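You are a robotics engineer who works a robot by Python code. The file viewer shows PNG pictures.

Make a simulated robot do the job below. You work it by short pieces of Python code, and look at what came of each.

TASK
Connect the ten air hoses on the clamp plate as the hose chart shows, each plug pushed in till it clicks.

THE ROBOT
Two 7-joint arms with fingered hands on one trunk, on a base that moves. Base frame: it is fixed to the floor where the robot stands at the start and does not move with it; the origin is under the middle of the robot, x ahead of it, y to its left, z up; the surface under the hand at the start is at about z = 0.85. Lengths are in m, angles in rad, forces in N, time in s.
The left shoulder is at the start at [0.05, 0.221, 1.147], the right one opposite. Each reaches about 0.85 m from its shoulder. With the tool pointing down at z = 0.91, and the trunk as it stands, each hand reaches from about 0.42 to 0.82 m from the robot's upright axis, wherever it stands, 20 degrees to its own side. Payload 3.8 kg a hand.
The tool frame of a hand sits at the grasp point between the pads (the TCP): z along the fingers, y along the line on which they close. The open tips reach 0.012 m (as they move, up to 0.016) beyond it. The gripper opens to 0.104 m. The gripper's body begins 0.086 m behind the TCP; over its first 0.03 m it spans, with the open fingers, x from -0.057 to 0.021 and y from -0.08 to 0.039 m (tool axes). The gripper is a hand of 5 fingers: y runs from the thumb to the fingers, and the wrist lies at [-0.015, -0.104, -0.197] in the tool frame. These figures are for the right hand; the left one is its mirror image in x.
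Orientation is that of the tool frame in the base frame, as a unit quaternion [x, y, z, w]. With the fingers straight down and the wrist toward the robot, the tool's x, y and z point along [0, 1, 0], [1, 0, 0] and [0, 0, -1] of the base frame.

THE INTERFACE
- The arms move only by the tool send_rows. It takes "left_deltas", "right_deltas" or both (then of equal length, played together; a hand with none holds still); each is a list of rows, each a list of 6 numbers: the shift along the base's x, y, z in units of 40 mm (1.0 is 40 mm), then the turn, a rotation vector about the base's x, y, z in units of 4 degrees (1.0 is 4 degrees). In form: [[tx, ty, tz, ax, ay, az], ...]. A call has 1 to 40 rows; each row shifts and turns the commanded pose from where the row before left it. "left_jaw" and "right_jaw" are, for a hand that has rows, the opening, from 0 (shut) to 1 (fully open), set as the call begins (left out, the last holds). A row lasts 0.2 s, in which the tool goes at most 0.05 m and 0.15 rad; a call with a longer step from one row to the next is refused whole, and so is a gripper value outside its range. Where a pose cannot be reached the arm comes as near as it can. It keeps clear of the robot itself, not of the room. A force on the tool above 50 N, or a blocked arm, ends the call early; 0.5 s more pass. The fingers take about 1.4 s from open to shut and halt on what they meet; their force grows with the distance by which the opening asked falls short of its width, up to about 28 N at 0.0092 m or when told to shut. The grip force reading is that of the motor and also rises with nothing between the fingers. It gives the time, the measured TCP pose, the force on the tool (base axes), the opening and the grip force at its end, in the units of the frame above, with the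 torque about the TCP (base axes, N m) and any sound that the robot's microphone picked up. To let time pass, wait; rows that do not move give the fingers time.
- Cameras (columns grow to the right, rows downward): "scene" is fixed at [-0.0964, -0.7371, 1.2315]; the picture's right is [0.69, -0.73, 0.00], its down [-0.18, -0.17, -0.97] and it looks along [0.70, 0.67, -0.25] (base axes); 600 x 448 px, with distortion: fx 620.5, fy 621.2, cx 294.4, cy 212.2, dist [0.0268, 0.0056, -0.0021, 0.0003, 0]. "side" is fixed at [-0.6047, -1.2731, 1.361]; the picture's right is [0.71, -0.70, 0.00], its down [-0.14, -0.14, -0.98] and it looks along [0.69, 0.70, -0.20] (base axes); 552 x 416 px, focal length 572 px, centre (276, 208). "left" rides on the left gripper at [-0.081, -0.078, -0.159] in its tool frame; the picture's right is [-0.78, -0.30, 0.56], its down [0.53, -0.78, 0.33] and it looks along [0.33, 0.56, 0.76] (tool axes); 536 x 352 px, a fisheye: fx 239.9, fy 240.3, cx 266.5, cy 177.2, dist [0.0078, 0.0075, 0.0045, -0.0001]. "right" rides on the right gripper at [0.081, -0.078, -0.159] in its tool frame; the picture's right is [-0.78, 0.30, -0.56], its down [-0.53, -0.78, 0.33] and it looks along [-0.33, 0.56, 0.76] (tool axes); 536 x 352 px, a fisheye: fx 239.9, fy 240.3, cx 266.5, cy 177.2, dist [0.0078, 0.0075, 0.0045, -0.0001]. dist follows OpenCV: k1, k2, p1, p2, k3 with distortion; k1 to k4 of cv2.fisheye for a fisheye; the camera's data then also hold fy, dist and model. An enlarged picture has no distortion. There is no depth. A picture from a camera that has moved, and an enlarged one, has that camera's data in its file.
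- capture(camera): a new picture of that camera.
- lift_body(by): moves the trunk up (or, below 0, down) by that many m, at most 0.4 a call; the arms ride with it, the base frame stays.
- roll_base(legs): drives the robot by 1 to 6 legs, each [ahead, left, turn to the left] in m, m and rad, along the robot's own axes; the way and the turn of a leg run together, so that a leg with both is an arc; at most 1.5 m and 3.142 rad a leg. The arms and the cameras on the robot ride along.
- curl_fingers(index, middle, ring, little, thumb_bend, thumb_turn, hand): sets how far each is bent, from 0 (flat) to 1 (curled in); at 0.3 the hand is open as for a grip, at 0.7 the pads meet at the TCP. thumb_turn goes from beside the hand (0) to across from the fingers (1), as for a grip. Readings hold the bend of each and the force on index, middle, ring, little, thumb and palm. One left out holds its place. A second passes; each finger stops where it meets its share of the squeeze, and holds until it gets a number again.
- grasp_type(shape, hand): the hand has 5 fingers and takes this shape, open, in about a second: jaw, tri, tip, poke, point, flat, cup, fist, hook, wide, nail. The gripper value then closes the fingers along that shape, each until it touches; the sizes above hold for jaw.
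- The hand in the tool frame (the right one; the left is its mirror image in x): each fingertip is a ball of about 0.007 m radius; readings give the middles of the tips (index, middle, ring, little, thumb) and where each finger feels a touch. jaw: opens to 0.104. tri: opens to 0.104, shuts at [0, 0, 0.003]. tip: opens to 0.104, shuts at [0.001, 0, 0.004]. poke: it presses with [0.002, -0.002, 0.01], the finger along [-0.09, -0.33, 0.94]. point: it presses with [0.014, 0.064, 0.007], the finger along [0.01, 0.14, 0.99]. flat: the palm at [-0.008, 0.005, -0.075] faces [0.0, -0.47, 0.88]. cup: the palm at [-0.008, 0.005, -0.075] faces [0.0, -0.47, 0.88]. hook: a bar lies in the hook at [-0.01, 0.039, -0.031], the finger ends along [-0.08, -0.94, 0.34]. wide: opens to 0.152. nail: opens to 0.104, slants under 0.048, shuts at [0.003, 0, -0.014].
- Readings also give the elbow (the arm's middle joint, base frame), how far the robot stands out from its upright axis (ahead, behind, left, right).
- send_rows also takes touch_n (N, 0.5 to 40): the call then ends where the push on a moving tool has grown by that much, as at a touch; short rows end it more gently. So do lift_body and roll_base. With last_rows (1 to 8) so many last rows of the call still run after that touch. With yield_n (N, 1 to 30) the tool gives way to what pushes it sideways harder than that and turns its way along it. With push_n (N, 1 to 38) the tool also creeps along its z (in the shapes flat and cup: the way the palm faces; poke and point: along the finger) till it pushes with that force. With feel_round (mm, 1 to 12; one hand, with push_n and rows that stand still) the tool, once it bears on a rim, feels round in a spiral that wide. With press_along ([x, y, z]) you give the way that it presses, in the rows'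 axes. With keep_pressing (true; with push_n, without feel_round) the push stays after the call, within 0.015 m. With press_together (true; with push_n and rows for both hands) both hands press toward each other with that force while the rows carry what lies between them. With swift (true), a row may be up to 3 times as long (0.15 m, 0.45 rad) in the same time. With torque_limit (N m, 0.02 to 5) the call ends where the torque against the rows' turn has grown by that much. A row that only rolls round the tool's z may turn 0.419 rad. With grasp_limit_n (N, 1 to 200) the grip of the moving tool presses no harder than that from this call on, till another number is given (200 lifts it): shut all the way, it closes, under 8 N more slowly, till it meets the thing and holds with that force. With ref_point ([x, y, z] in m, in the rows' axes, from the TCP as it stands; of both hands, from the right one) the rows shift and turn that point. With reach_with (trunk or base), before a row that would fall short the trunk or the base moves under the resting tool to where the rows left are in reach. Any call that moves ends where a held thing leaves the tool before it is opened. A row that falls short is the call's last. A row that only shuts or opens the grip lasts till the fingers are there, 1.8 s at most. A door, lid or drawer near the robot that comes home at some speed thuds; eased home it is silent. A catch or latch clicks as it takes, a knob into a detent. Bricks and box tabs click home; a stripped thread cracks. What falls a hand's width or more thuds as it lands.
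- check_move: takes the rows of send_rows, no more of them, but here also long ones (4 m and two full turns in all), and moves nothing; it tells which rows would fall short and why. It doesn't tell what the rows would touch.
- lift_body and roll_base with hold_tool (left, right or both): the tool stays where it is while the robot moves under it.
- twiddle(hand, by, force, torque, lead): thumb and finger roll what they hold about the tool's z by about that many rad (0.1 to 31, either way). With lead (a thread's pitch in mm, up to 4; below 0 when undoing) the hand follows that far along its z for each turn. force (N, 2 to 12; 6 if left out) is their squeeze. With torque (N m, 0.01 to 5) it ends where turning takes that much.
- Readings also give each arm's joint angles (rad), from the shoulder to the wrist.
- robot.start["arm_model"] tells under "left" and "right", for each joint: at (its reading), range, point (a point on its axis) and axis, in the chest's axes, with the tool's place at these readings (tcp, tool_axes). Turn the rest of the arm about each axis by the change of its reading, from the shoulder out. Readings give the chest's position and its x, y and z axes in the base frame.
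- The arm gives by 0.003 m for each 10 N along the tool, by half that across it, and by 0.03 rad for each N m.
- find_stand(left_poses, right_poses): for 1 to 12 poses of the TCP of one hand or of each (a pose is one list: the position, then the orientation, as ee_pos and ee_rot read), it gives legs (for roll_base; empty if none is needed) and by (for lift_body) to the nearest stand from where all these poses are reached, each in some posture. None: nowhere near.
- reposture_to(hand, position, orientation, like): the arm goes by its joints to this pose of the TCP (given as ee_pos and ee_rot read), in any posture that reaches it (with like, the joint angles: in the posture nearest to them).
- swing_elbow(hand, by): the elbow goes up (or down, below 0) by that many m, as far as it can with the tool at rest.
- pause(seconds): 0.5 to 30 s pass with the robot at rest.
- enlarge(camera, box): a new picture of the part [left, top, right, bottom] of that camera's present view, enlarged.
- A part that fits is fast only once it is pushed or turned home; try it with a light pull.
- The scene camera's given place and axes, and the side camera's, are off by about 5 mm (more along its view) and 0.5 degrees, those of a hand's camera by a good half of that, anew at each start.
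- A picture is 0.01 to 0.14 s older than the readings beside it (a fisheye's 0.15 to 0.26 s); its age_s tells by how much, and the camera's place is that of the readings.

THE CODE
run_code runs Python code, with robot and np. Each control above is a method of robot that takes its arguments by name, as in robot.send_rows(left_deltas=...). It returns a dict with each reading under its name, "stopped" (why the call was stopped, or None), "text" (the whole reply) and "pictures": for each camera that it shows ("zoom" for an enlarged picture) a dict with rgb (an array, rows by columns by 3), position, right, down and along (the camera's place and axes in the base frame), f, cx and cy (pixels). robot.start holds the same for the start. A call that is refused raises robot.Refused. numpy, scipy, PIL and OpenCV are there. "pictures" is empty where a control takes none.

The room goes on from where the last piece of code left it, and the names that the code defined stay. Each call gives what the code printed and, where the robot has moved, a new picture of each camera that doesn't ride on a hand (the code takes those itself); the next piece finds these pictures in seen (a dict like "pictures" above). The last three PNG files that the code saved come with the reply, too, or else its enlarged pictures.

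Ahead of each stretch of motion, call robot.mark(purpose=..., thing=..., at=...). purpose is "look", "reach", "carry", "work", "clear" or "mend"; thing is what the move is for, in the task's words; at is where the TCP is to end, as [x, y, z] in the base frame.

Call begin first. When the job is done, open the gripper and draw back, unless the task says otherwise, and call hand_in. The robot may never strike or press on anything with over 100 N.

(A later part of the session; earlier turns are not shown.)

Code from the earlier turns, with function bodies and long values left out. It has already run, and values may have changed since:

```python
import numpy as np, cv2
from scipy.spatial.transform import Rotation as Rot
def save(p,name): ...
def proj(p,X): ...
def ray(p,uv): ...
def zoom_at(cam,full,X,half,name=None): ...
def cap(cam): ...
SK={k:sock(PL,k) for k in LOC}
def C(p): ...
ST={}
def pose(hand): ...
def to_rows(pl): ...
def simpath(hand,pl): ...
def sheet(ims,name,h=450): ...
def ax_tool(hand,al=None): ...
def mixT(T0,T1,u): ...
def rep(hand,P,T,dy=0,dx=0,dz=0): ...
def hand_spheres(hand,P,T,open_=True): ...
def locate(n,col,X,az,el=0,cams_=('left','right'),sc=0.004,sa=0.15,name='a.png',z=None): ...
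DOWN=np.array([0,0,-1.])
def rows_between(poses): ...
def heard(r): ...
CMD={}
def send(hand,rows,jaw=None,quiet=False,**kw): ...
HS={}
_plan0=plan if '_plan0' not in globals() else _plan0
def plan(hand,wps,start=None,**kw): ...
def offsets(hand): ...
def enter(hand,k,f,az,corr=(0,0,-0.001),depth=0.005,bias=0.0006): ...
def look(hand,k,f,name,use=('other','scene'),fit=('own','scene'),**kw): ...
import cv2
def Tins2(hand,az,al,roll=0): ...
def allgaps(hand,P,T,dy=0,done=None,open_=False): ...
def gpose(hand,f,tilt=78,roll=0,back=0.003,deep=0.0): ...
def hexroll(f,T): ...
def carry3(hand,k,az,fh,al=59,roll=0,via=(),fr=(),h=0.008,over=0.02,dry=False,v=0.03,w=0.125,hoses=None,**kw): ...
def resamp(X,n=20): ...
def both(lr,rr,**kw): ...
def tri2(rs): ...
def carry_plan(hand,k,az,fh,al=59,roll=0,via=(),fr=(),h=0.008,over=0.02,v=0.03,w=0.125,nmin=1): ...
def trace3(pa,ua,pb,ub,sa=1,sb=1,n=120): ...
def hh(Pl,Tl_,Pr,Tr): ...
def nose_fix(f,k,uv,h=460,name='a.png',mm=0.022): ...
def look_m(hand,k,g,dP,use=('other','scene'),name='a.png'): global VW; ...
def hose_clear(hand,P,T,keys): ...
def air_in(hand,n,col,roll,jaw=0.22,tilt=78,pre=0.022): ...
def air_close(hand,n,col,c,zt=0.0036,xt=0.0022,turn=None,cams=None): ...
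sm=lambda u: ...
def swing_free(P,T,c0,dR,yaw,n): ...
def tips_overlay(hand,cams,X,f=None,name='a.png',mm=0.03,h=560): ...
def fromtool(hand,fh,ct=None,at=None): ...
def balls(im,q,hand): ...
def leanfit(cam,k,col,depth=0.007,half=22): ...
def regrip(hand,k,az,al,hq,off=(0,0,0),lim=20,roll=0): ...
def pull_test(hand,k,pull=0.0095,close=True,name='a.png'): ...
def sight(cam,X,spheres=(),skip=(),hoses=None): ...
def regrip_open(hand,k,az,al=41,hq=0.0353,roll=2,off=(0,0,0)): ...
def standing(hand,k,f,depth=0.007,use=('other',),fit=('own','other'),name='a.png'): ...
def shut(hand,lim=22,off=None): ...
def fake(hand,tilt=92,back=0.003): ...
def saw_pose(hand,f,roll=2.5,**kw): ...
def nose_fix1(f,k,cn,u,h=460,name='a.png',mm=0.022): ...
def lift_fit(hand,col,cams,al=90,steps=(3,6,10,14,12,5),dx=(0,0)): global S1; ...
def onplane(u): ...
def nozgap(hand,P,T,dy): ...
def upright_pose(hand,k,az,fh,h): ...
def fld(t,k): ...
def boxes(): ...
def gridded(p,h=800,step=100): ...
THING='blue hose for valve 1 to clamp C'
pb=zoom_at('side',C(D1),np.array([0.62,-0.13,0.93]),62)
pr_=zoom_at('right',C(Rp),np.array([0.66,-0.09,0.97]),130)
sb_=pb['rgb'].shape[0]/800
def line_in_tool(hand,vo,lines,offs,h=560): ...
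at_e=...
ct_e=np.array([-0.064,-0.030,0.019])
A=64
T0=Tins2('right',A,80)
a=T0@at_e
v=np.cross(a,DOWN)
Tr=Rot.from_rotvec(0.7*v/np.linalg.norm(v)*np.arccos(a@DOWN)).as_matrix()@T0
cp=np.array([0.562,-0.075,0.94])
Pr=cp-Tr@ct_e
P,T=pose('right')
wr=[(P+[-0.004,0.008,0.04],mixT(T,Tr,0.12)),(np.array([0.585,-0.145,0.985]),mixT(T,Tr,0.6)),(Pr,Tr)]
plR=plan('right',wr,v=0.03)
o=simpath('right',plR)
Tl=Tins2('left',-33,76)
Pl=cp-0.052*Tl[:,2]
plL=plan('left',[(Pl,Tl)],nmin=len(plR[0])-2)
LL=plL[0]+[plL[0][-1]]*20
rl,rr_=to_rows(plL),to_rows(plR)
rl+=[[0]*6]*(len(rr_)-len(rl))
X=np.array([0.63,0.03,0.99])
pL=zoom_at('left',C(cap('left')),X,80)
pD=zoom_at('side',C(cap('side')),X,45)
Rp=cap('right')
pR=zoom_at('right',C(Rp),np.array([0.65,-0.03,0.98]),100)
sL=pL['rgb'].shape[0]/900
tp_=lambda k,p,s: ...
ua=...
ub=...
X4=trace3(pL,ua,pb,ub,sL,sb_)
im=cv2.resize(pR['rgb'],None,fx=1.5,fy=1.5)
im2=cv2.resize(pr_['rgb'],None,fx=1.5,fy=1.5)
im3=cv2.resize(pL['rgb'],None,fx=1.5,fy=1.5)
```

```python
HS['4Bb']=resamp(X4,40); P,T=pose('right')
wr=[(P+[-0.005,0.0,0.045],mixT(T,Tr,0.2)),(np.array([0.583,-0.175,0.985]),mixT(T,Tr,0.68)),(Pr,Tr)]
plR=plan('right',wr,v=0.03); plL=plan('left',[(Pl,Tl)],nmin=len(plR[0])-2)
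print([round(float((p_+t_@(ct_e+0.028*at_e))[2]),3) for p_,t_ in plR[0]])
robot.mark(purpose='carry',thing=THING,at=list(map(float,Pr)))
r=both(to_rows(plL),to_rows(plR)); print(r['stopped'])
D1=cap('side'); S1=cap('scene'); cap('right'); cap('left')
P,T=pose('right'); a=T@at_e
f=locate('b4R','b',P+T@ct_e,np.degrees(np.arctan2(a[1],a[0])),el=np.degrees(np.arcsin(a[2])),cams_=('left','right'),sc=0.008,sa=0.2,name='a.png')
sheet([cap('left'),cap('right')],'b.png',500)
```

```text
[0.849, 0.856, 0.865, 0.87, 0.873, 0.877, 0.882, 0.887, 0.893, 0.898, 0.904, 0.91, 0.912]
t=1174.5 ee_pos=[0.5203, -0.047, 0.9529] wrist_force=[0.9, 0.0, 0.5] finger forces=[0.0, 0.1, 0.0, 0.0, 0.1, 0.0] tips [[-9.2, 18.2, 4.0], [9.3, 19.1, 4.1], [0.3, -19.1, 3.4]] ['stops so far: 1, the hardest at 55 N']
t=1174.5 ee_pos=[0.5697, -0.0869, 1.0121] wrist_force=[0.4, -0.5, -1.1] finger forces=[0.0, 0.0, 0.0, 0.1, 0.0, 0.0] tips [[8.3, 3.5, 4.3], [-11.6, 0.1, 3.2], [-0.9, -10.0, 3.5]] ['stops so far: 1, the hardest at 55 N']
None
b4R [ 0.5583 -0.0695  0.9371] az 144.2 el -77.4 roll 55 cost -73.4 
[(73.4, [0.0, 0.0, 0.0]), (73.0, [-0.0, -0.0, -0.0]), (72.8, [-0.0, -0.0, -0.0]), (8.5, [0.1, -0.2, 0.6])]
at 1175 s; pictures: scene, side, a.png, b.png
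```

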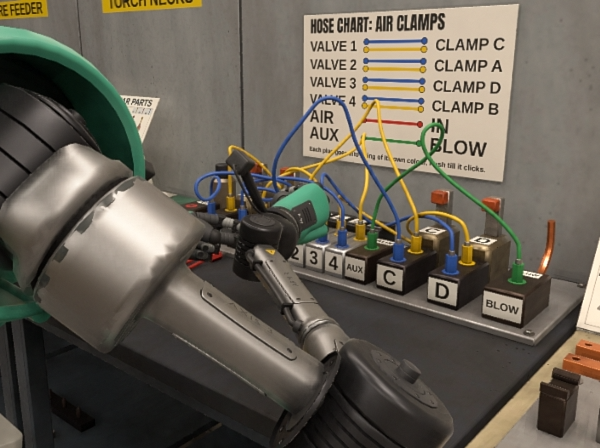

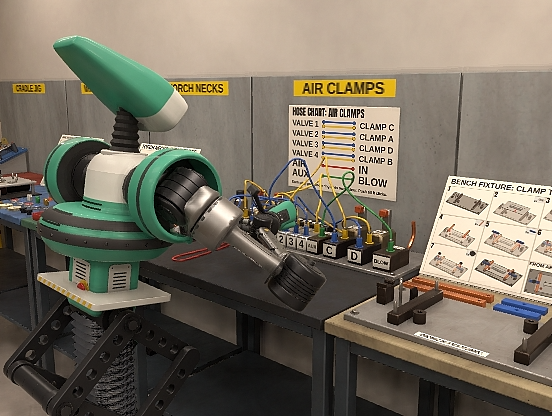

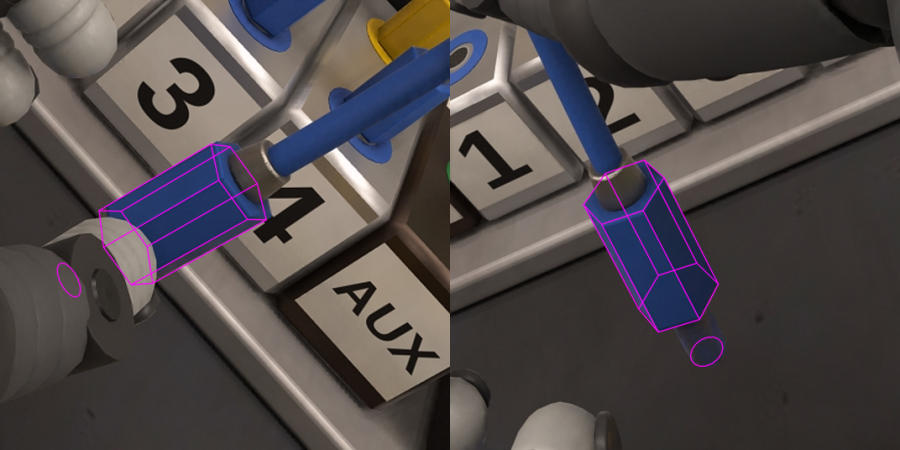

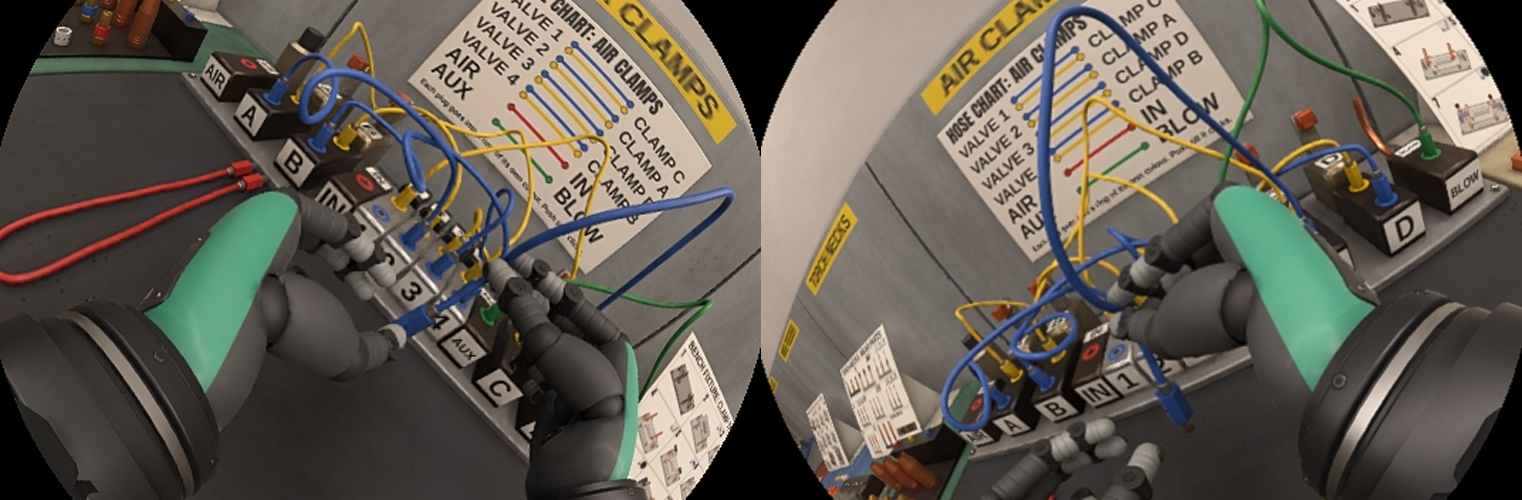

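```python
print(ST['right_elbow'],ST['left_elbow'],ST['right_joint angles'],ST['left_joint angles'])
for ro in np.arange(-180,180,1.0):
    Pg,Tg=gpose('left',f,76,ro); azl=np.degrees(np.arctan2(Tg[1,2],Tg[0,2]))
    if abs(hexroll(f,Tg))>29.45 and -110<azl<30: print(ro,'az %.0f el %.0f'%(azl,np.degrees(np.arcsin(Tg[2,2]))),int(1000*hh(Pg,Tg,*pose('right'))),rep('left',Pg,Tg),hose_clear('left',Pg,Tg,['4Bb','2Ab']))
for az in(-40,-30,-20,-10,0):
    for al in(66,58,48,41):
        T=Tins2('left',az,al); P=SK['1_b']+[0,0,0.033 if al!=48 else 0.022]; X_,r_2=hand_spheres('left',P,T,open_=False)
        print(az,al,hose_clear('left',P,T,['4Bb','2Ab','3Db']),allgaps('left',P,T,0.002),end=' | ')
    print()
```

```text
[0.2276, -0.5019, 0.9705] [0.149, 0.252, 0.8941] [0.792, 0.752, -1.037, 2.1, -0.476, -0.679, 2.609] [0.391, 0.538, -0.911, 2.276, -0.695, -1.321, 2.553]
-49.0 az -88 el -22 49 ([0.99, 0.97, -1.1, 1.95, 1.04, -0.42, 1.59], 0.56, [0.22, 0.35, 1.03]) [7, 8]
11.0 az -24 el -26 29 ([0.27, 0.02, -0.7, 2.06, -0.87, -1.33, 2.07], 0.42, [0.13, 0.11, 0.86]) [42, 84]
-40 66 [2, -21, 61] [16  4 17 20] | -40 58 [-2, -27, 62] [16 11 17 20] | -40 48 [-5, -29, 63] [ 6 11 16 24] | -40 41 [-18, -37, 62] [17 24 17 21] | 
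-30 66 [4, 2, 60] [16 10 16 19] | -30 58 [-6, -6, 60] [16 16 16 19] | -30 48 [-18, -11, 61] [ 6 13 14 22] | -30 41 [-16, -28, 60] [17 24 16 19] | 
-20 66 [-3, 18, 59] [16 13 15 18] | -20 58 [-17, 4, 59] [16 18 15 18] | -20 48 [-30, -3, 58] [ 6 13 13 19] | -20 41 [-24, -22, 57] [17 24 15 17] | 
-10 66 [-14, 16, 55] [16 15 14 16] | -10 58 [-24, 8, 55] [16 20 14 15] | -10 48 [-31, 1, 54] [ 6 13 11 16] | -10 41 [-22, -18, 53] [17 24 14 14] | 
0 66 [-17, 13, 51] [16 17 13 13] | 0 58 [-23, 11, 51] [16 22 13 12] | 0 48 [-28, 4, 50] [ 6 13  9 11] | 0 41 [-18, -14, 49] [17 24 13 10] |
at 1175 s; pictures: none, as the robot has not moved
```

```python
f,c=air_in('left','b4R','b',11,jaw=0.22,tilt=75,pre=0.02)
```

```text
t=1176.3 ee_pos=[0.5559, -0.0673, 0.941] wrist_force=[-0.5, -0.4, 0.5] finger forces=[0.0, 0.1, 0.1, 0.0, 0.0, 0.0] tips [[-9.2, 18.2, 4.0], [9.3, 19.1, 4.1], [0.3, -19.1, 3.4]] ['stops so far: 1, the hardest at 55 N']
None
b4R [ 0.5544 -0.0718  0.9409] az 144.8 el -78.4 roll 56 cost -60.4 
[(60.4, [0.0, 0.0, 0.0]), (60.1, [-0.0, -0.0, 0.0]), (59.0, [-0.0, 0.1, 0.0]), (55.7, [2.1, 1.0, 0.3])]
in tool [-0.4 -4.7  0.4] tilt 74.1 side -0.6 hexroll -29.9
at 1176 s; pictures: scene, side, a.png
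```

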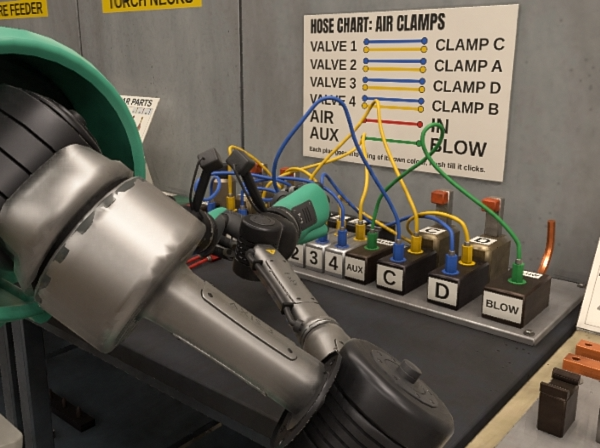

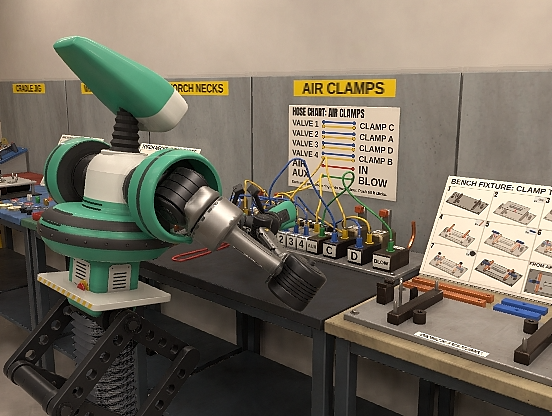

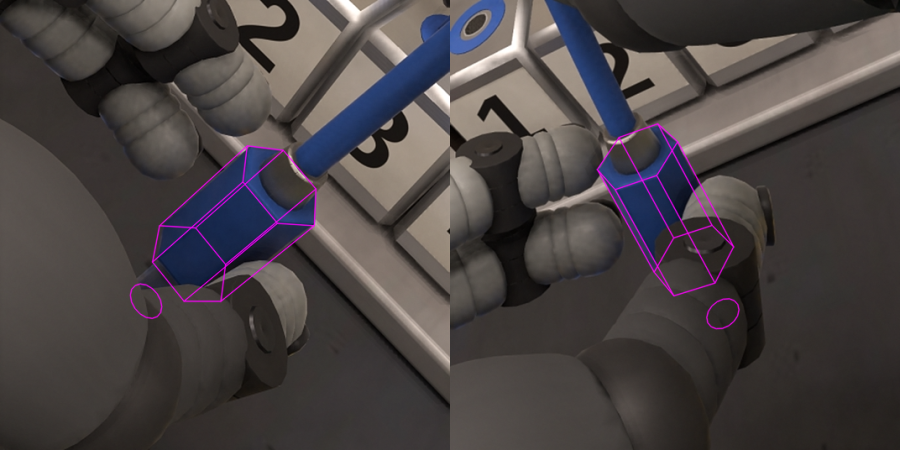

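```python
vo=tips_overlay('left',('left','right'),f['c'],name='a.png',h=800)
```

```text
at 1176 s; pictures: a.png
```

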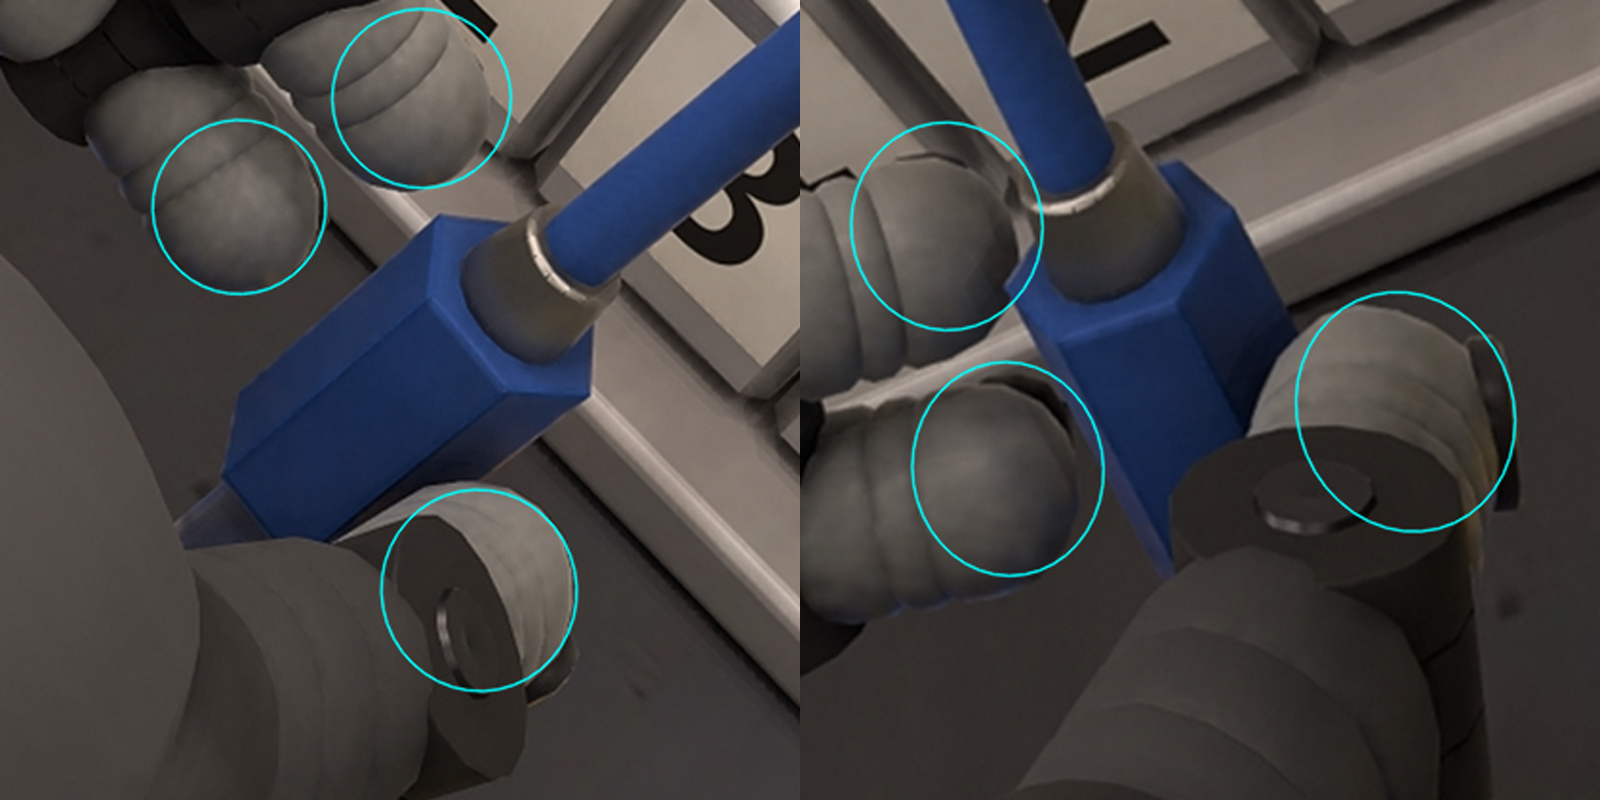

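```python
def pt_in_tool(hand,vo,uv,offs,h=800):
    P,T=pose(hand); rs_=[ray(q,np.linalg.solve(M[:,:2],(np.array(u,float)+of)*n/h-M[:,2])) for (q,M,n),u,of in zip(vo,uv,offs)]
    X,e=tri2(rs_); return T.T@(X-P),e
top,e=pt_in_tool('left',vo,[(515,306),(318,251)],[(12,-2),(28,-28)]); P,T=pose('left'); at=T.T@f['ax']; cc=top+0.015*at; print(np.round(1000*top,1),np.round(e,4),np.round(1000*cc,1))
for of in([(6,0),(28,-28)],[(12,-2),(22,-24)],[(12,-2),(34,-30)]): print(np.round(1000*(pt_in_tool('left',vo,[(515,306),(318,251)],of)[0]+0.015*at),1))
print(np.round(1000*T.T@(np.array([0.5583,-0.0695,0.9371])-P),1))
```

```text
[-11.7  -2.5   2.5] [0.0001 0.0001] [ 2.8 -2.7  6.6]
[ 3.2 -2.3  6.9]
[ 2.2 -3.4  5.1]
[ 3.3 -2.   7.9]
[ 2.  -1.2  4.5]
at 1176 s; pictures: none, as the robot has not moved
```

```python
fh=air_close('left','b4R','b',np.array([0.0024,-0.002,0.0051]))
```

```text
t=1176.9 ee_pos=[0.5567, -0.0699, 0.941] wrist_force=[0.1, -0.4, 0.3] finger forces=[0.1, 0.0, 0.0, 0.0, 0.0, 0.0] tips [[-9.2, 18.2, 4.0], [9.3, 19.1, 4.1], [0.3, -19.1, 3.4]] ['stops so far: 1, the hardest at 55 N']
t=1178.3 ee_pos=[0.5566, -0.0698, 0.9408] wrist_force=[0.3, 0.5, -0.2] finger forces=[8.2, 8.9, 0.1, 0.1, 17.8, 0.0] tips [[-7.6, 12.5, 4.7], [7.6, 12.0, 3.8], [-0.2, -11.9, 3.0]] ['stops so far: 1, the hardest at 55 N']
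[[-0.0082, 0.0085, 0.0038], [0.008, 0.0078, 0.0041], None, None, [0.0006, -0.0068, 0.0027]] [-0.9, 0.3, -0.3]
b4R [ 0.5555 -0.0706  0.9424] az 150.5 el -80.1 roll -1 cost -44.0 
[(44.0, [0.0, 0.0, 0.0]), (43.6, [0.0, -0.0, 0.0]), (43.2, [0.0, -0.1, 0.0]), (42.6, [-0.1, -0.1, 0.2])]
held: centre [-1.1 -1.1 -1.4] tilt 72.6 side -1.7 alts [(44.0, [0.0, 0.0, 0.0]), (43.6, [0.0, -0.0, 0.0]), (43.2, [0.0, -0.1, 0.0]), (42.6, [-0.1, -0.1, 0.2])]
roll -25.7
at 1179 s; pictures: scene, side, a.png
```

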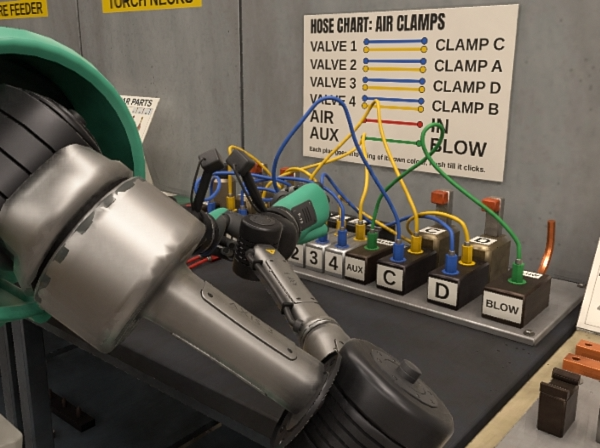

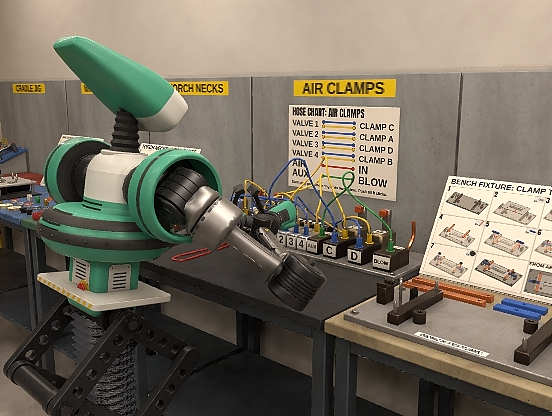

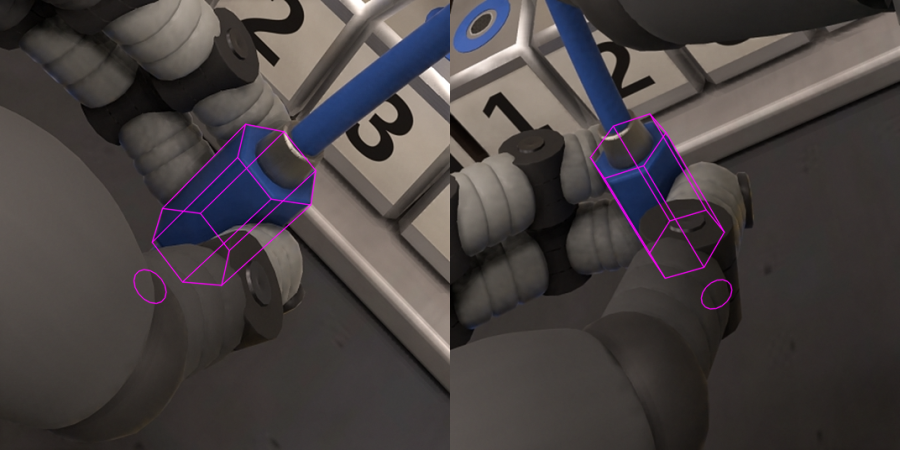

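```python
fh['ct']=np.array([0.002,0.0003,0.0034]); fh['at']=ax_tool('left',73); K='1_b'; AZ=-30; ALI=60
via=[(0.605,-0.035,0.942),(0.655,0.005,0.952)]; fr=[Tins2('left',-27,68),Tins2('left',-30,64)]
pl=carry3('left',K,AZ,fh,al=ALI,roll=2,via=via,fr=fr,dry=True,hoses=['4Bb','2Ab'],over=0.005,h=0.007,v=0.025)
Pe,Te=pl[0][-1]; XL,rL=hand_spheres('left',Pe,Te,open_=False)
scam=C(S1)['position']; tgt=SK[K]+[0,0,0.003]
print('scene',sight(scam,tgt,[(XL,rL)],hoses=['4Bb','2Ab']))
camt=np.array([0.081,-0.078,-0.159])
for P_ in([0.585,-0.2,0.975],[0.58,-0.17,0.95],[0.56,-0.16,0.94],[0.6,-0.17,0.95],[0.6,-0.22,0.96]):
    for az,al in((60,85),(75,85),(90,85)):
        T_=Tins2('right',az,al); P_=np.array(P_); XR,rR=hand_spheres('right',P_,T_); cm_=P_+T_@camt; v_=T_.T@(tgt-cm_); v_/=np.linalg.norm(v_)
        print(P_,az,al,'cam',np.round(cm_,2),'off-axis %.0f'%np.degrees(np.arccos(v_@[-0.33,0.56,0.76])),sight(cm_,tgt,[(XL,rL),(XR[:40],rR[:40])],hoses=['4Bb','2Ab']),'scene',sight(scam,tgt,[(XR,rR)],hoses=['4Bb'])[0],int(1000*hh(Pe,Te,P_,T_)),rep('right',P_,T_)[1:])
```

```text
9 turn [ 1.  3. -5.] q [ 0.76  0.42 -0.71  1.77 -0.22 -1.23  2.18] elbow [0.25 0.22 0.93] err 0.0001 lean [-10.2   8.1]
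[ 0.56  -0.063  0.91 ] [ 75  61 102 105] [38, 80]
[ 0.575 -0.054  0.91 ] [75 60 88 92] [25, 67]
[ 0.596 -0.04   0.911] [62 59 67 70] [13, 53]
[ 0.615 -0.026  0.913] [44 59 47 49] [11, 40]
[ 0.634 -0.01   0.917] [30 45 33 33] [6, 27]
[0.653 0.004 0.92 ] [23 35 26 24] [-6, 13]
[0.672 0.016 0.922] [24 26 14 14] [-10, 2]
[0.685 0.022 0.921] [23 18 12 13] [-9, -1]
[0.687 0.024 0.919] [21 15 13 13] [-10, -1]
entry [11  9 11 17]
scene [20 21 32]
[ 0.585 -0.2    0.975] 60 85 cam [ 0.44 -0.29  1.07] off-axis 28 [17 70 16 26] scene 28 180 (0.43, [0.12, -0.48, 0.9])
[ 0.585 -0.2    0.975] 75 85 cam [ 0.47 -0.33  1.07] off-axis 20 [17 44 13 23] scene 61 182 (0.38, [0.17, -0.56, 1.01])
[ 0.585 -0.2    0.975] 90 85 cam [ 0.51 -0.35  1.07] off-axis 12 [16 18  9 19] scene 65 185 (0.64, [0.22, -0.57, 1.08])
[ 0.58 -0.17  0.95] 60 85 cam [ 0.44 -0.26  1.04] off-axis 25 [18 62 18 29] scene 3 156 (0.46, [0.11, -0.45, 0.88])
[ 0.58 -0.17  0.95] 75 85 cam [ 0.47 -0.3   1.04] off-axis 17 [18 38 15 25] scene 43 159 (0.59, [0.16, -0.53, 0.96])
[ 0.58 -0.17  0.95] 90 85 cam [ 0.5  -0.32  1.04] off-axis 10 [17 18 11 22] scene 47 161 (0.72, [0.22, -0.55, 1.05])
[ 0.56 -0.16  0.94] 60 85 cam [ 0.42 -0.25  1.03] off-axis 23 [19 55 20 31] scene -18 147 (0.42, [0.09, -0.44, 0.88])
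[ 0.56 -0.16  0.94] 75 85 cam [ 0.45 -0.29  1.03] off-axis 15 [19 33 16 28] scene 31 150 (0.54, [0.15, -0.52, 0.95])
[ 0.56 -0.16  0.94] 90 85 cam [ 0.48 -0.31  1.03] off-axis 9 [18 19 13 24] scene 39 153 (0.63, [0.2, -0.55, 1.03])
[ 0.6  -0.17  0.95] 60 85 cam [ 0.46 -0.26  1.04] off-axis 27 [18 69 17 27] scene 17 158 (0.53, [0.15, -0.48, 0.91])
[ 0.6  -0.17  0.95] 75 85 cam [ 0.49 -0.3   1.04] off-axis 20 [17 45 13 24] scene 54 159 (0.67, [0.18, -0.53, 0.97])
[ 0.6  -0.17  0.95] 90 85 cam [ 0.52 -0.32  1.04] off-axis 12 [17 23  9 20] scene 57 156 (0.76, [0.24, -0.55, 1.06])
[ 0.6  -0.22  0.96] 60 85 cam [ 0.46 -0.31  1.05] off-axis 31 [18 82 15 25] scene 53 205 (0.51, [0.12, -0.49, 0.91])
[ 0.6  -0.22  0.96] 75 85 cam [ 0.49 -0.35  1.05] off-axis 23 [17 56 11 22] scene 89 208 (0.67, [0.17, -0.56, 1.01])
[ 0.6  -0.22  0.96] 90 85 cam [ 0.52 -0.37  1.05] off-axis 15 [17 31  7 19] scene 92 205 (0.5, [0.22, -0.56, 1.06])
at 1179 s; pictures: none, as the robot has not moved
```

```python
P,T=pose('right'); P1=P-0.03*T[:,2]
robot.mark(purpose='clear',thing=THING,at=list(map(float,P1)))
r=send('right',[[0]*6]*2+to_rows(_plan0('right',[(P1,T)],v=0.02,start=(P,T))),jaw=0.22,grasp_limit_n=200); print(ST['left_finger forces'],ST.get('left_touch'),offsets('left'))
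if ST['left_finger forces'][4]>10:
    Pv,Tv=np.array([0.59,-0.168,0.968]),Tins2('right',76,85)
    plR=plan('right',[(Pv,Tv)],v=0.03); plL=carry_plan('left',K,AZ,fh,al=ALI,roll=2,via=via,fr=fr,over=0.005,h=0.007,v=0.022)
    robot.mark(purpose='carry',thing=THING,at=list(map(float,plL[0][-1][0])))
    r=both(to_rows(plL),to_rows(plR)); print(r['stopped'],ST.get('left_touch'),offsets('left'))
D1=cap('side'); S1=cap('scene'); cap('right'); cap('left')
f=look('left',K,fh,'a.png',use=('other','scene'),fit=('own','scene','other'))
sheet([cap('left'),cap('right')],'b.png',500)
```

```text
t=1180.6 ee_pos=[0.5556, -0.1111, 1.0161] wrist_force=[-0.2, -0.2, 0.2] finger forces=[0.0, 0.0, 0.1, 0.1, 0.0, 0.0] tips [[8.6, 18.8, 4.2], [-8.3, 19.1, 4.0], [0.6, -19.0, 2.8]] ['stops so far: 1, the hardest at 55 N']
[8.4, 9.8, 0.0, 0.1, 18.1, 0.0] [[-0.0087, 0.0067, 0.0046], [0.009, 0.0077, 0.0039], None, None, [-0.0003, -0.0068, 0.0034]] [0.8, -0.3, 0.4]
t=1183.0 ee_pos=[0.6902, 0.0202, 0.949] wrist_force=[-0.8, 0.4, 0.2] finger forces=[8.0, 10.4, 0.0, 0.0, 18.9, 0.0] tips [[-8.8, 10.4, 3.8], [9.0, 11.7, 4.2], [1.3, -12.3, 3.2]] ['stops so far: 1, the hardest at 55 N']
t=1183.0 ee_pos=[0.589, -0.1678, 0.9696] wrist_force=[0.3, 0.1, -0.4] finger forces=[0.1, 0.1, 0.0, 0.0, 0.0, 0.0] tips [[8.6, 18.5, 3.7], [-8.3, 19.1, 4.0], [0.6, -19.0, 2.8]] ['stops so far: 1, the hardest at 55 N']
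None [[-0.0097, 0.0066, 0.0028], [0.0088, 0.0081, 0.0043], None, None, [0.0011, -0.0066, 0.0033]] [-1.0, 0.1, 0.1]
held: centre [ 0.3 -0.5  1.4] tilt 70.5 side 4.1 alts [(57.8, [0.0, 0.0, 0.0]), (57.7, [-0.0, 0.0, 0.0])]
own shift [0.1 0.5] 533 other [-2.7 -1.5] 431 | tip - socket (mm) [ 1.8 -0.9 10. ] lean (deg) [-6.2 10.5]
at 1187 s; pictures: scene, side, a.png, b.png
```

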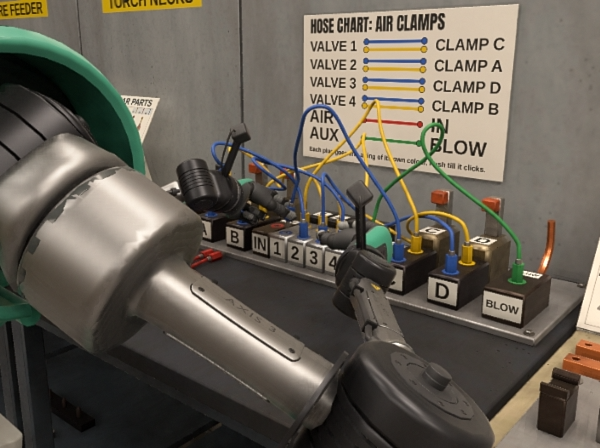

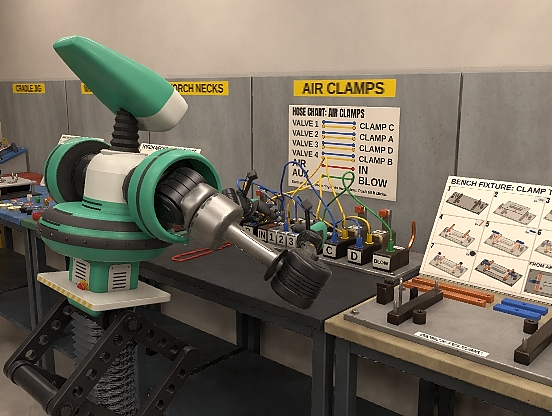

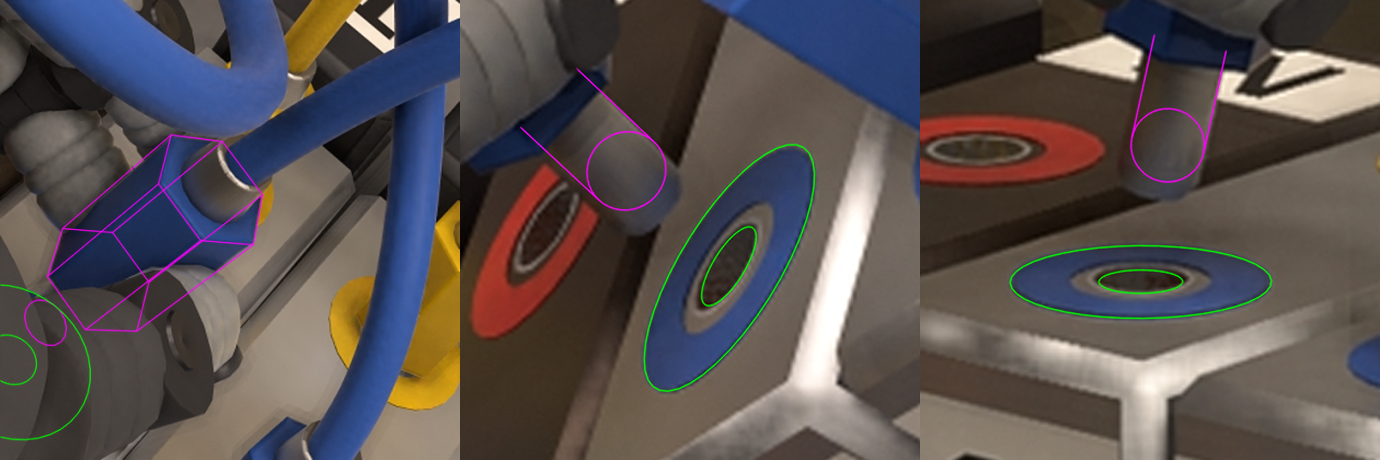

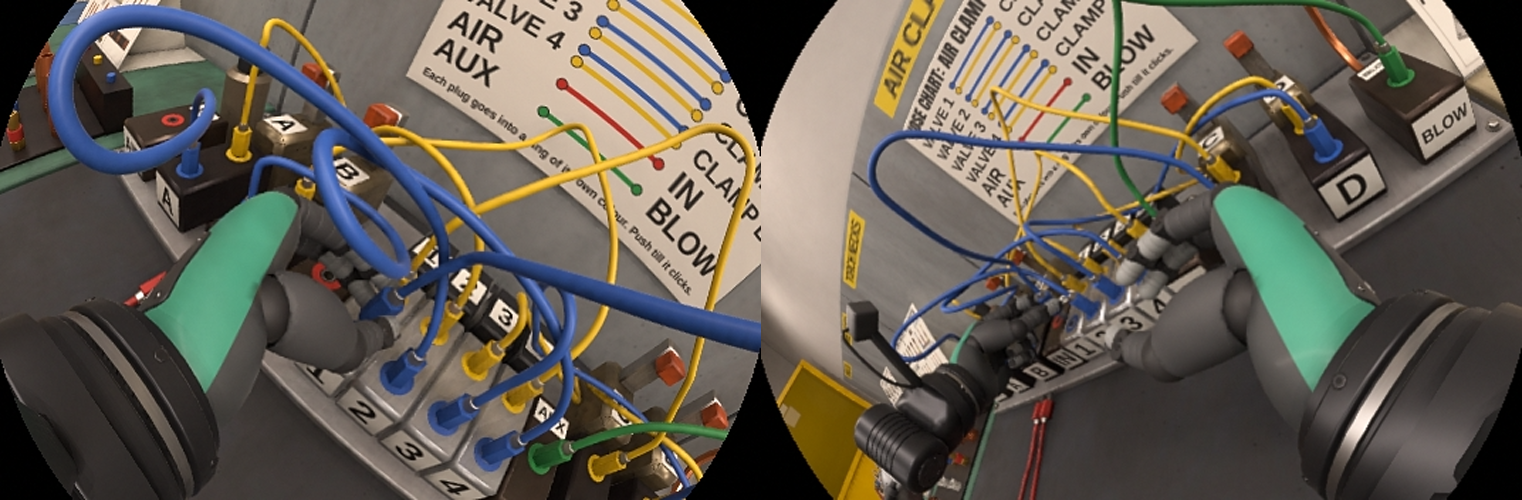

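```python
g1=nose_fix1(f,K,'scene',(242,163),name='b.png'); g2=nose_fix1(f,K,'other',(181,187),name='c.png')
g=nose_fix(f,K,{'other':(181,187),'scene':(242,163)}); print(np.round(g['ax'],3))
P,T=pose('left'); print('kin',np.round(1000*(P+T@(np.array([0.002,0.0003,0.0034])+0.028*f['at'])-SK[K]),1))
```

```text
tip - socket [ 1.5 -0.5  8.2] cond 0.62
tip - socket [ 1.4 -0.5  7.8] cond 0.71
tip - socket [ 0.9 -1.1  8.3] [0.0001 0.0001]
[-0.108  0.183 -0.977]
kin [3.  0.1 6.5]
at 1187 s; pictures: b.png, c.png, a.png
```

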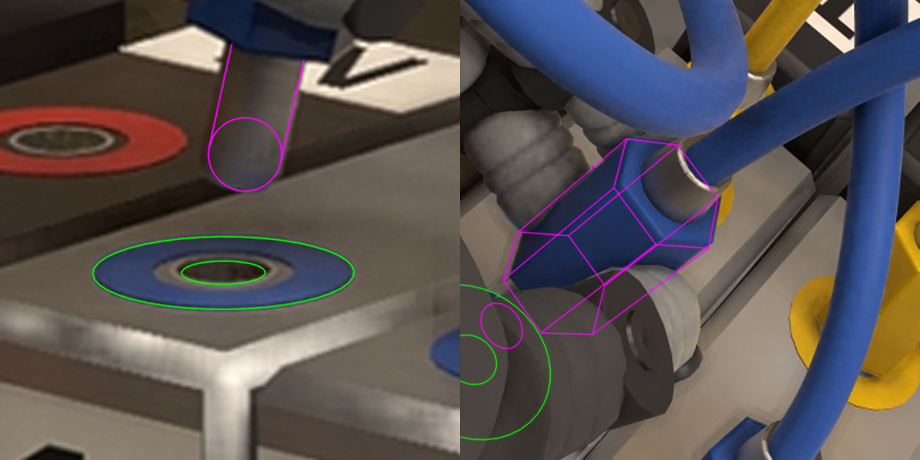

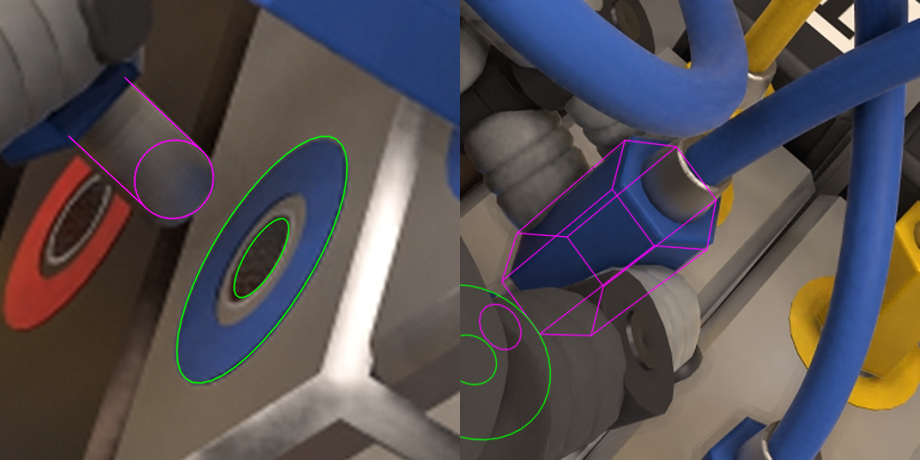

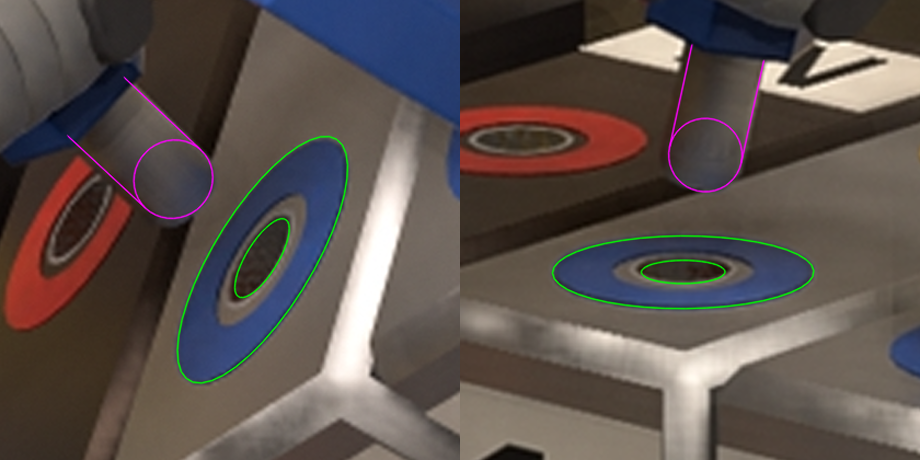

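```python
g['tip']=SK[K]+np.array([0.0014,-0.0005,0.008]); g['c']=g['tip']-0.028*g['ax']
P0=pose('left')[0]; r=enter('left',K,g,AZ,corr=(0,0,0),depth=0.005,bias=0.0); dP=pose('left')[0]-P0; print(np.round(dP*1000,1),r.get('left_touch'))
D1=cap('side'); S1=cap('scene'); cap('right'); cap('left')
f1=look_m('left',K,g,dP,use=('other','scene'))
```

```text
t=1187.7 ee_pos=[0.6874, 0.0204, 0.9384] wrist_force=[-0.5, -0.5, 1.2] finger forces=[8.1, 10.2, 0.0, 0.1, 18.7, 0.0] tips [[-9.3, 11.1, 3.7], [8.7, 12.3, 4.3], [1.4, -12.4, 3.0]] ['stops so far: 1, the hardest at 55 N']
[ -2.8   0.2 -10.6] [[-0.0076, 0.0058, 0.0031], [0.0098, 0.0075, 0.0046], None, None, [0.0005, -0.0086, 0.0029]]
predicted tip - socket [-1.4 -0.3 -2.6]
at 1188 s; pictures: scene, side, a.png
```

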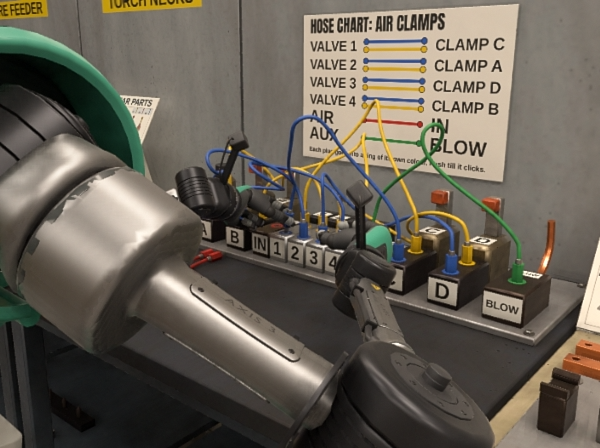

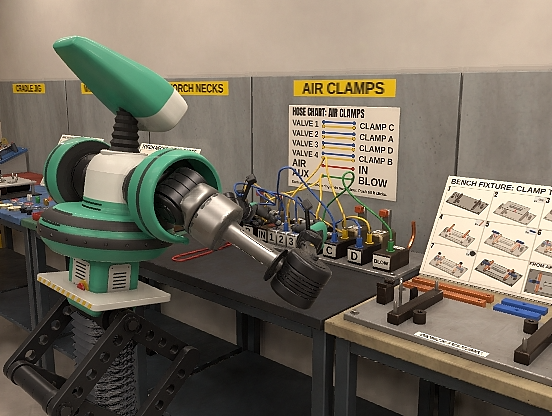

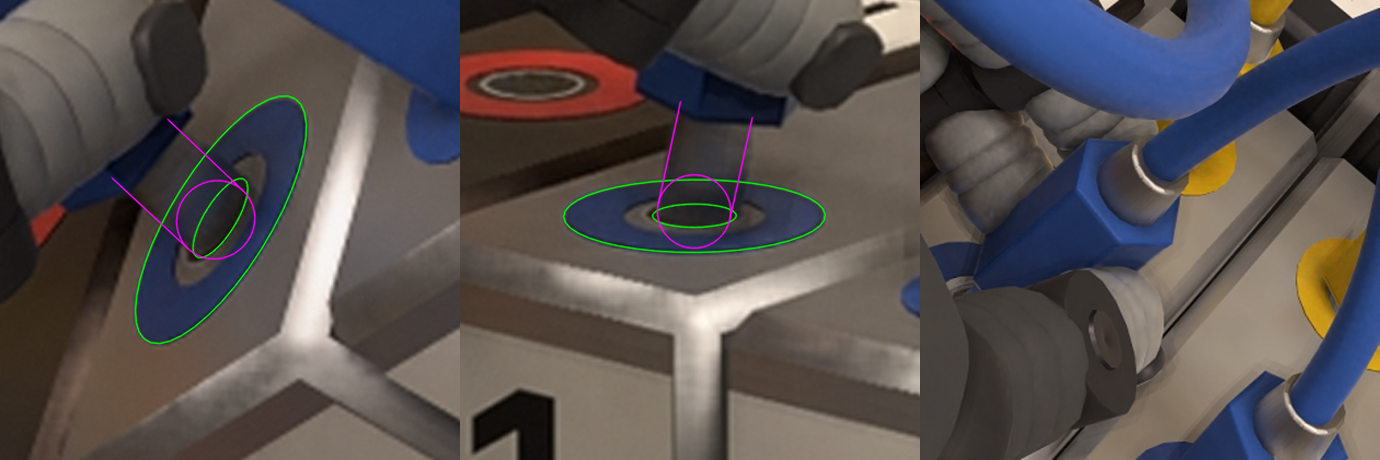

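```python
def erect_rigid(hand,k,a,down=0.0095,n=5,gain=1.0,extra=(0,0,0)):
    P,T=pose(hand); Pc,Tc=CMD[hand] if np.linalg.norm(ST[hand+'_wrist_force'])>=1.8 else (P,T); v=np.cross(a,DOWN); ang=np.arccos(a@DOWN)*gain; v/=np.linalg.norm(v); m=SK[k]-[0,0,0.002]; ps=[(Pc,Tc)]
    for i in range(1,n+1):
        u=min(1,i/(n-1)); R_=Rot.from_rotvec(v*ang*u).as_matrix(); ps.append((m+R_@(Pc-m)+[0,0,-down*i/n]+np.array(extra)*u,R_@Tc))
    robot.mark(purpose='work',thing=THING,at=list(map(float,ps[-1][0])))
    return send(hand,rows_between(ps))
a=np.array([-0.125,0.175,-0.977]); a/=np.linalg.norm(a)
r=erect_rigid('left',K,a,down=0.0095,extra=(0.0005,0.0012,0)); print(r.get('left_touch'),ST['left_ft_torque'],heard(r))
D1=cap('side'); S1=cap('scene'); cap('right'); cap('left')
P,T=pose('left'); f0=dict(f); f0['at']=T.T@DOWN; f0['ct']=T.T@(SK[K]+[0,0,0.020]-P)
f4=look('left',K,f0,'a.png',use=('other','scene'),fit=('own','scene','other'))
```

```text
t=1189.3 ee_pos=[0.684, 0.0279, 0.9316] wrist_force=[-0.6, -1.2, 6.9] finger forces=[9.1, 8.8, 4.2, 0.0, 18.3, 0.0] tips [[-9.0, 10.7, 4.2], [8.7, 12.3, 4.3], [-0.8, -13.0, 2.5]] ['stops so far: 1, the hardest at 55 N']
[[-0.0091, 0.0067, 0.0025], [0.0074, 0.0069, 0.004], [0.0293, 0.0214, -0.0287], None, [0.0001, -0.0072, 0.003]] [0.13, 0.06, 0.13] []
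held: centre [-0.6  1.2  2.8] tilt 66.6 side 2.5 alts [(61.7, [0.0, 0.0, 0.0]), (60.5, [-0.1, 0.0, 0.0])]
own shift [2.  1.4] 531 other [-3.3 -3.5] 259 | tip - socket (mm) [ 0.8  0.1 -7.4] lean (deg) [ 3.9 -2.9]
at 1189 s; pictures: scene, side, a.png
```

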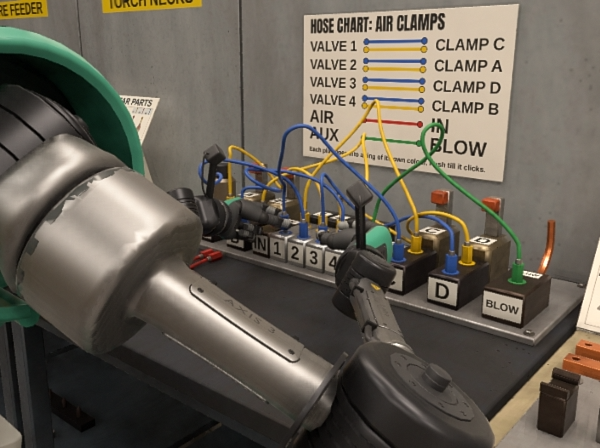

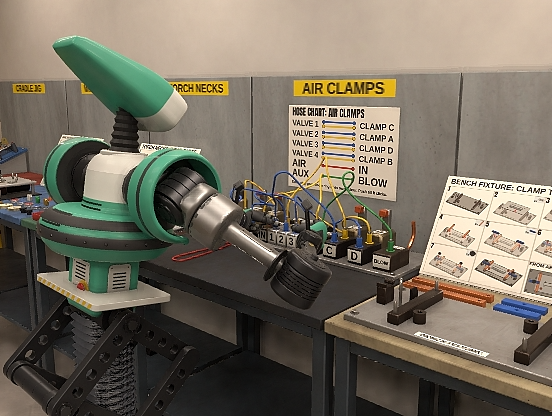

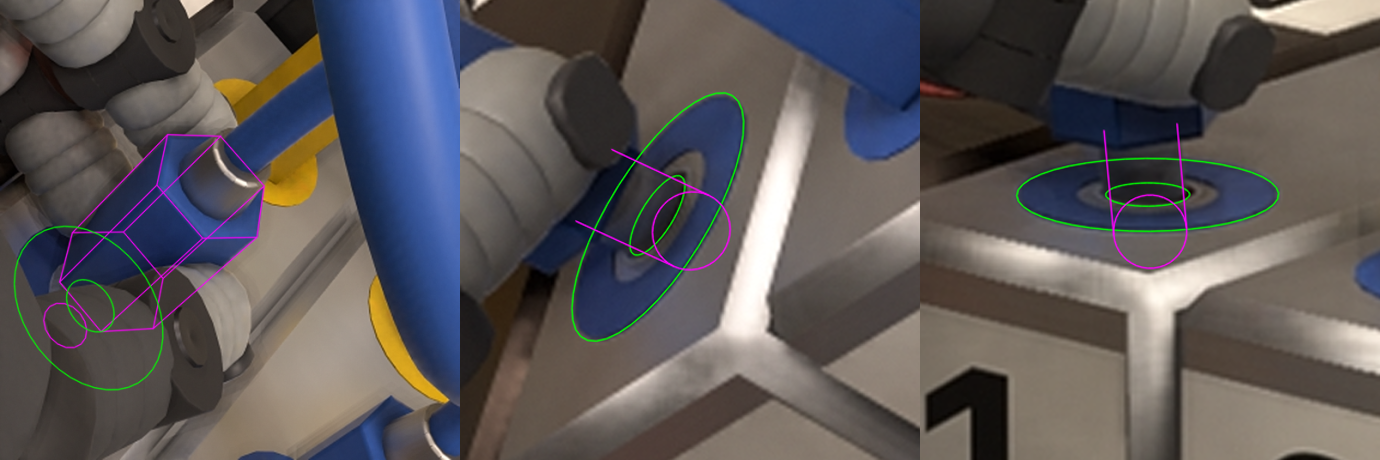

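```python
r=regrip_open('left',K,AZ,al=43,hq=0.035)
D1=cap('side'); S1=cap('scene'); cap('right'); cap('left')
g=standing('left',K,f4,depth=0.0074,use=('other','scene'),fit=('own','other','scene'))
```

```text
t=1192.0 ee_pos=[0.6843, 0.0256, 0.9476] wrist_force=[-0.4, 0.0, -0.3] finger forces=[0.0, 0.0, 0.0, 0.0, 0.1, 0.0] tips [[-8.2, 16.0, 3.6], [8.8, 16.9, 4.1], [0.4, -17.2, 2.9]] ['stops so far: 1, the hardest at 55 N']
held: centre [10.5 -1.9 12.5] tilt 43.2 side 3.2 alts [(14.4, [0.0, 0.0, 0.0]), (12.7, [0.1, 0.0, -0.0])]
own shift [-0.5 -0.3] 462 other [-1.7 -0.2] 462 | tip - socket (mm) [-0.1  1.5 -7.3] lean (deg) [2.5 4.1]
collar - socket [-2.4 -1.8 34.5] collar - grip point [-2.5 -1.2  1.3]
at 1192 s; pictures: scene, side, a.png
```

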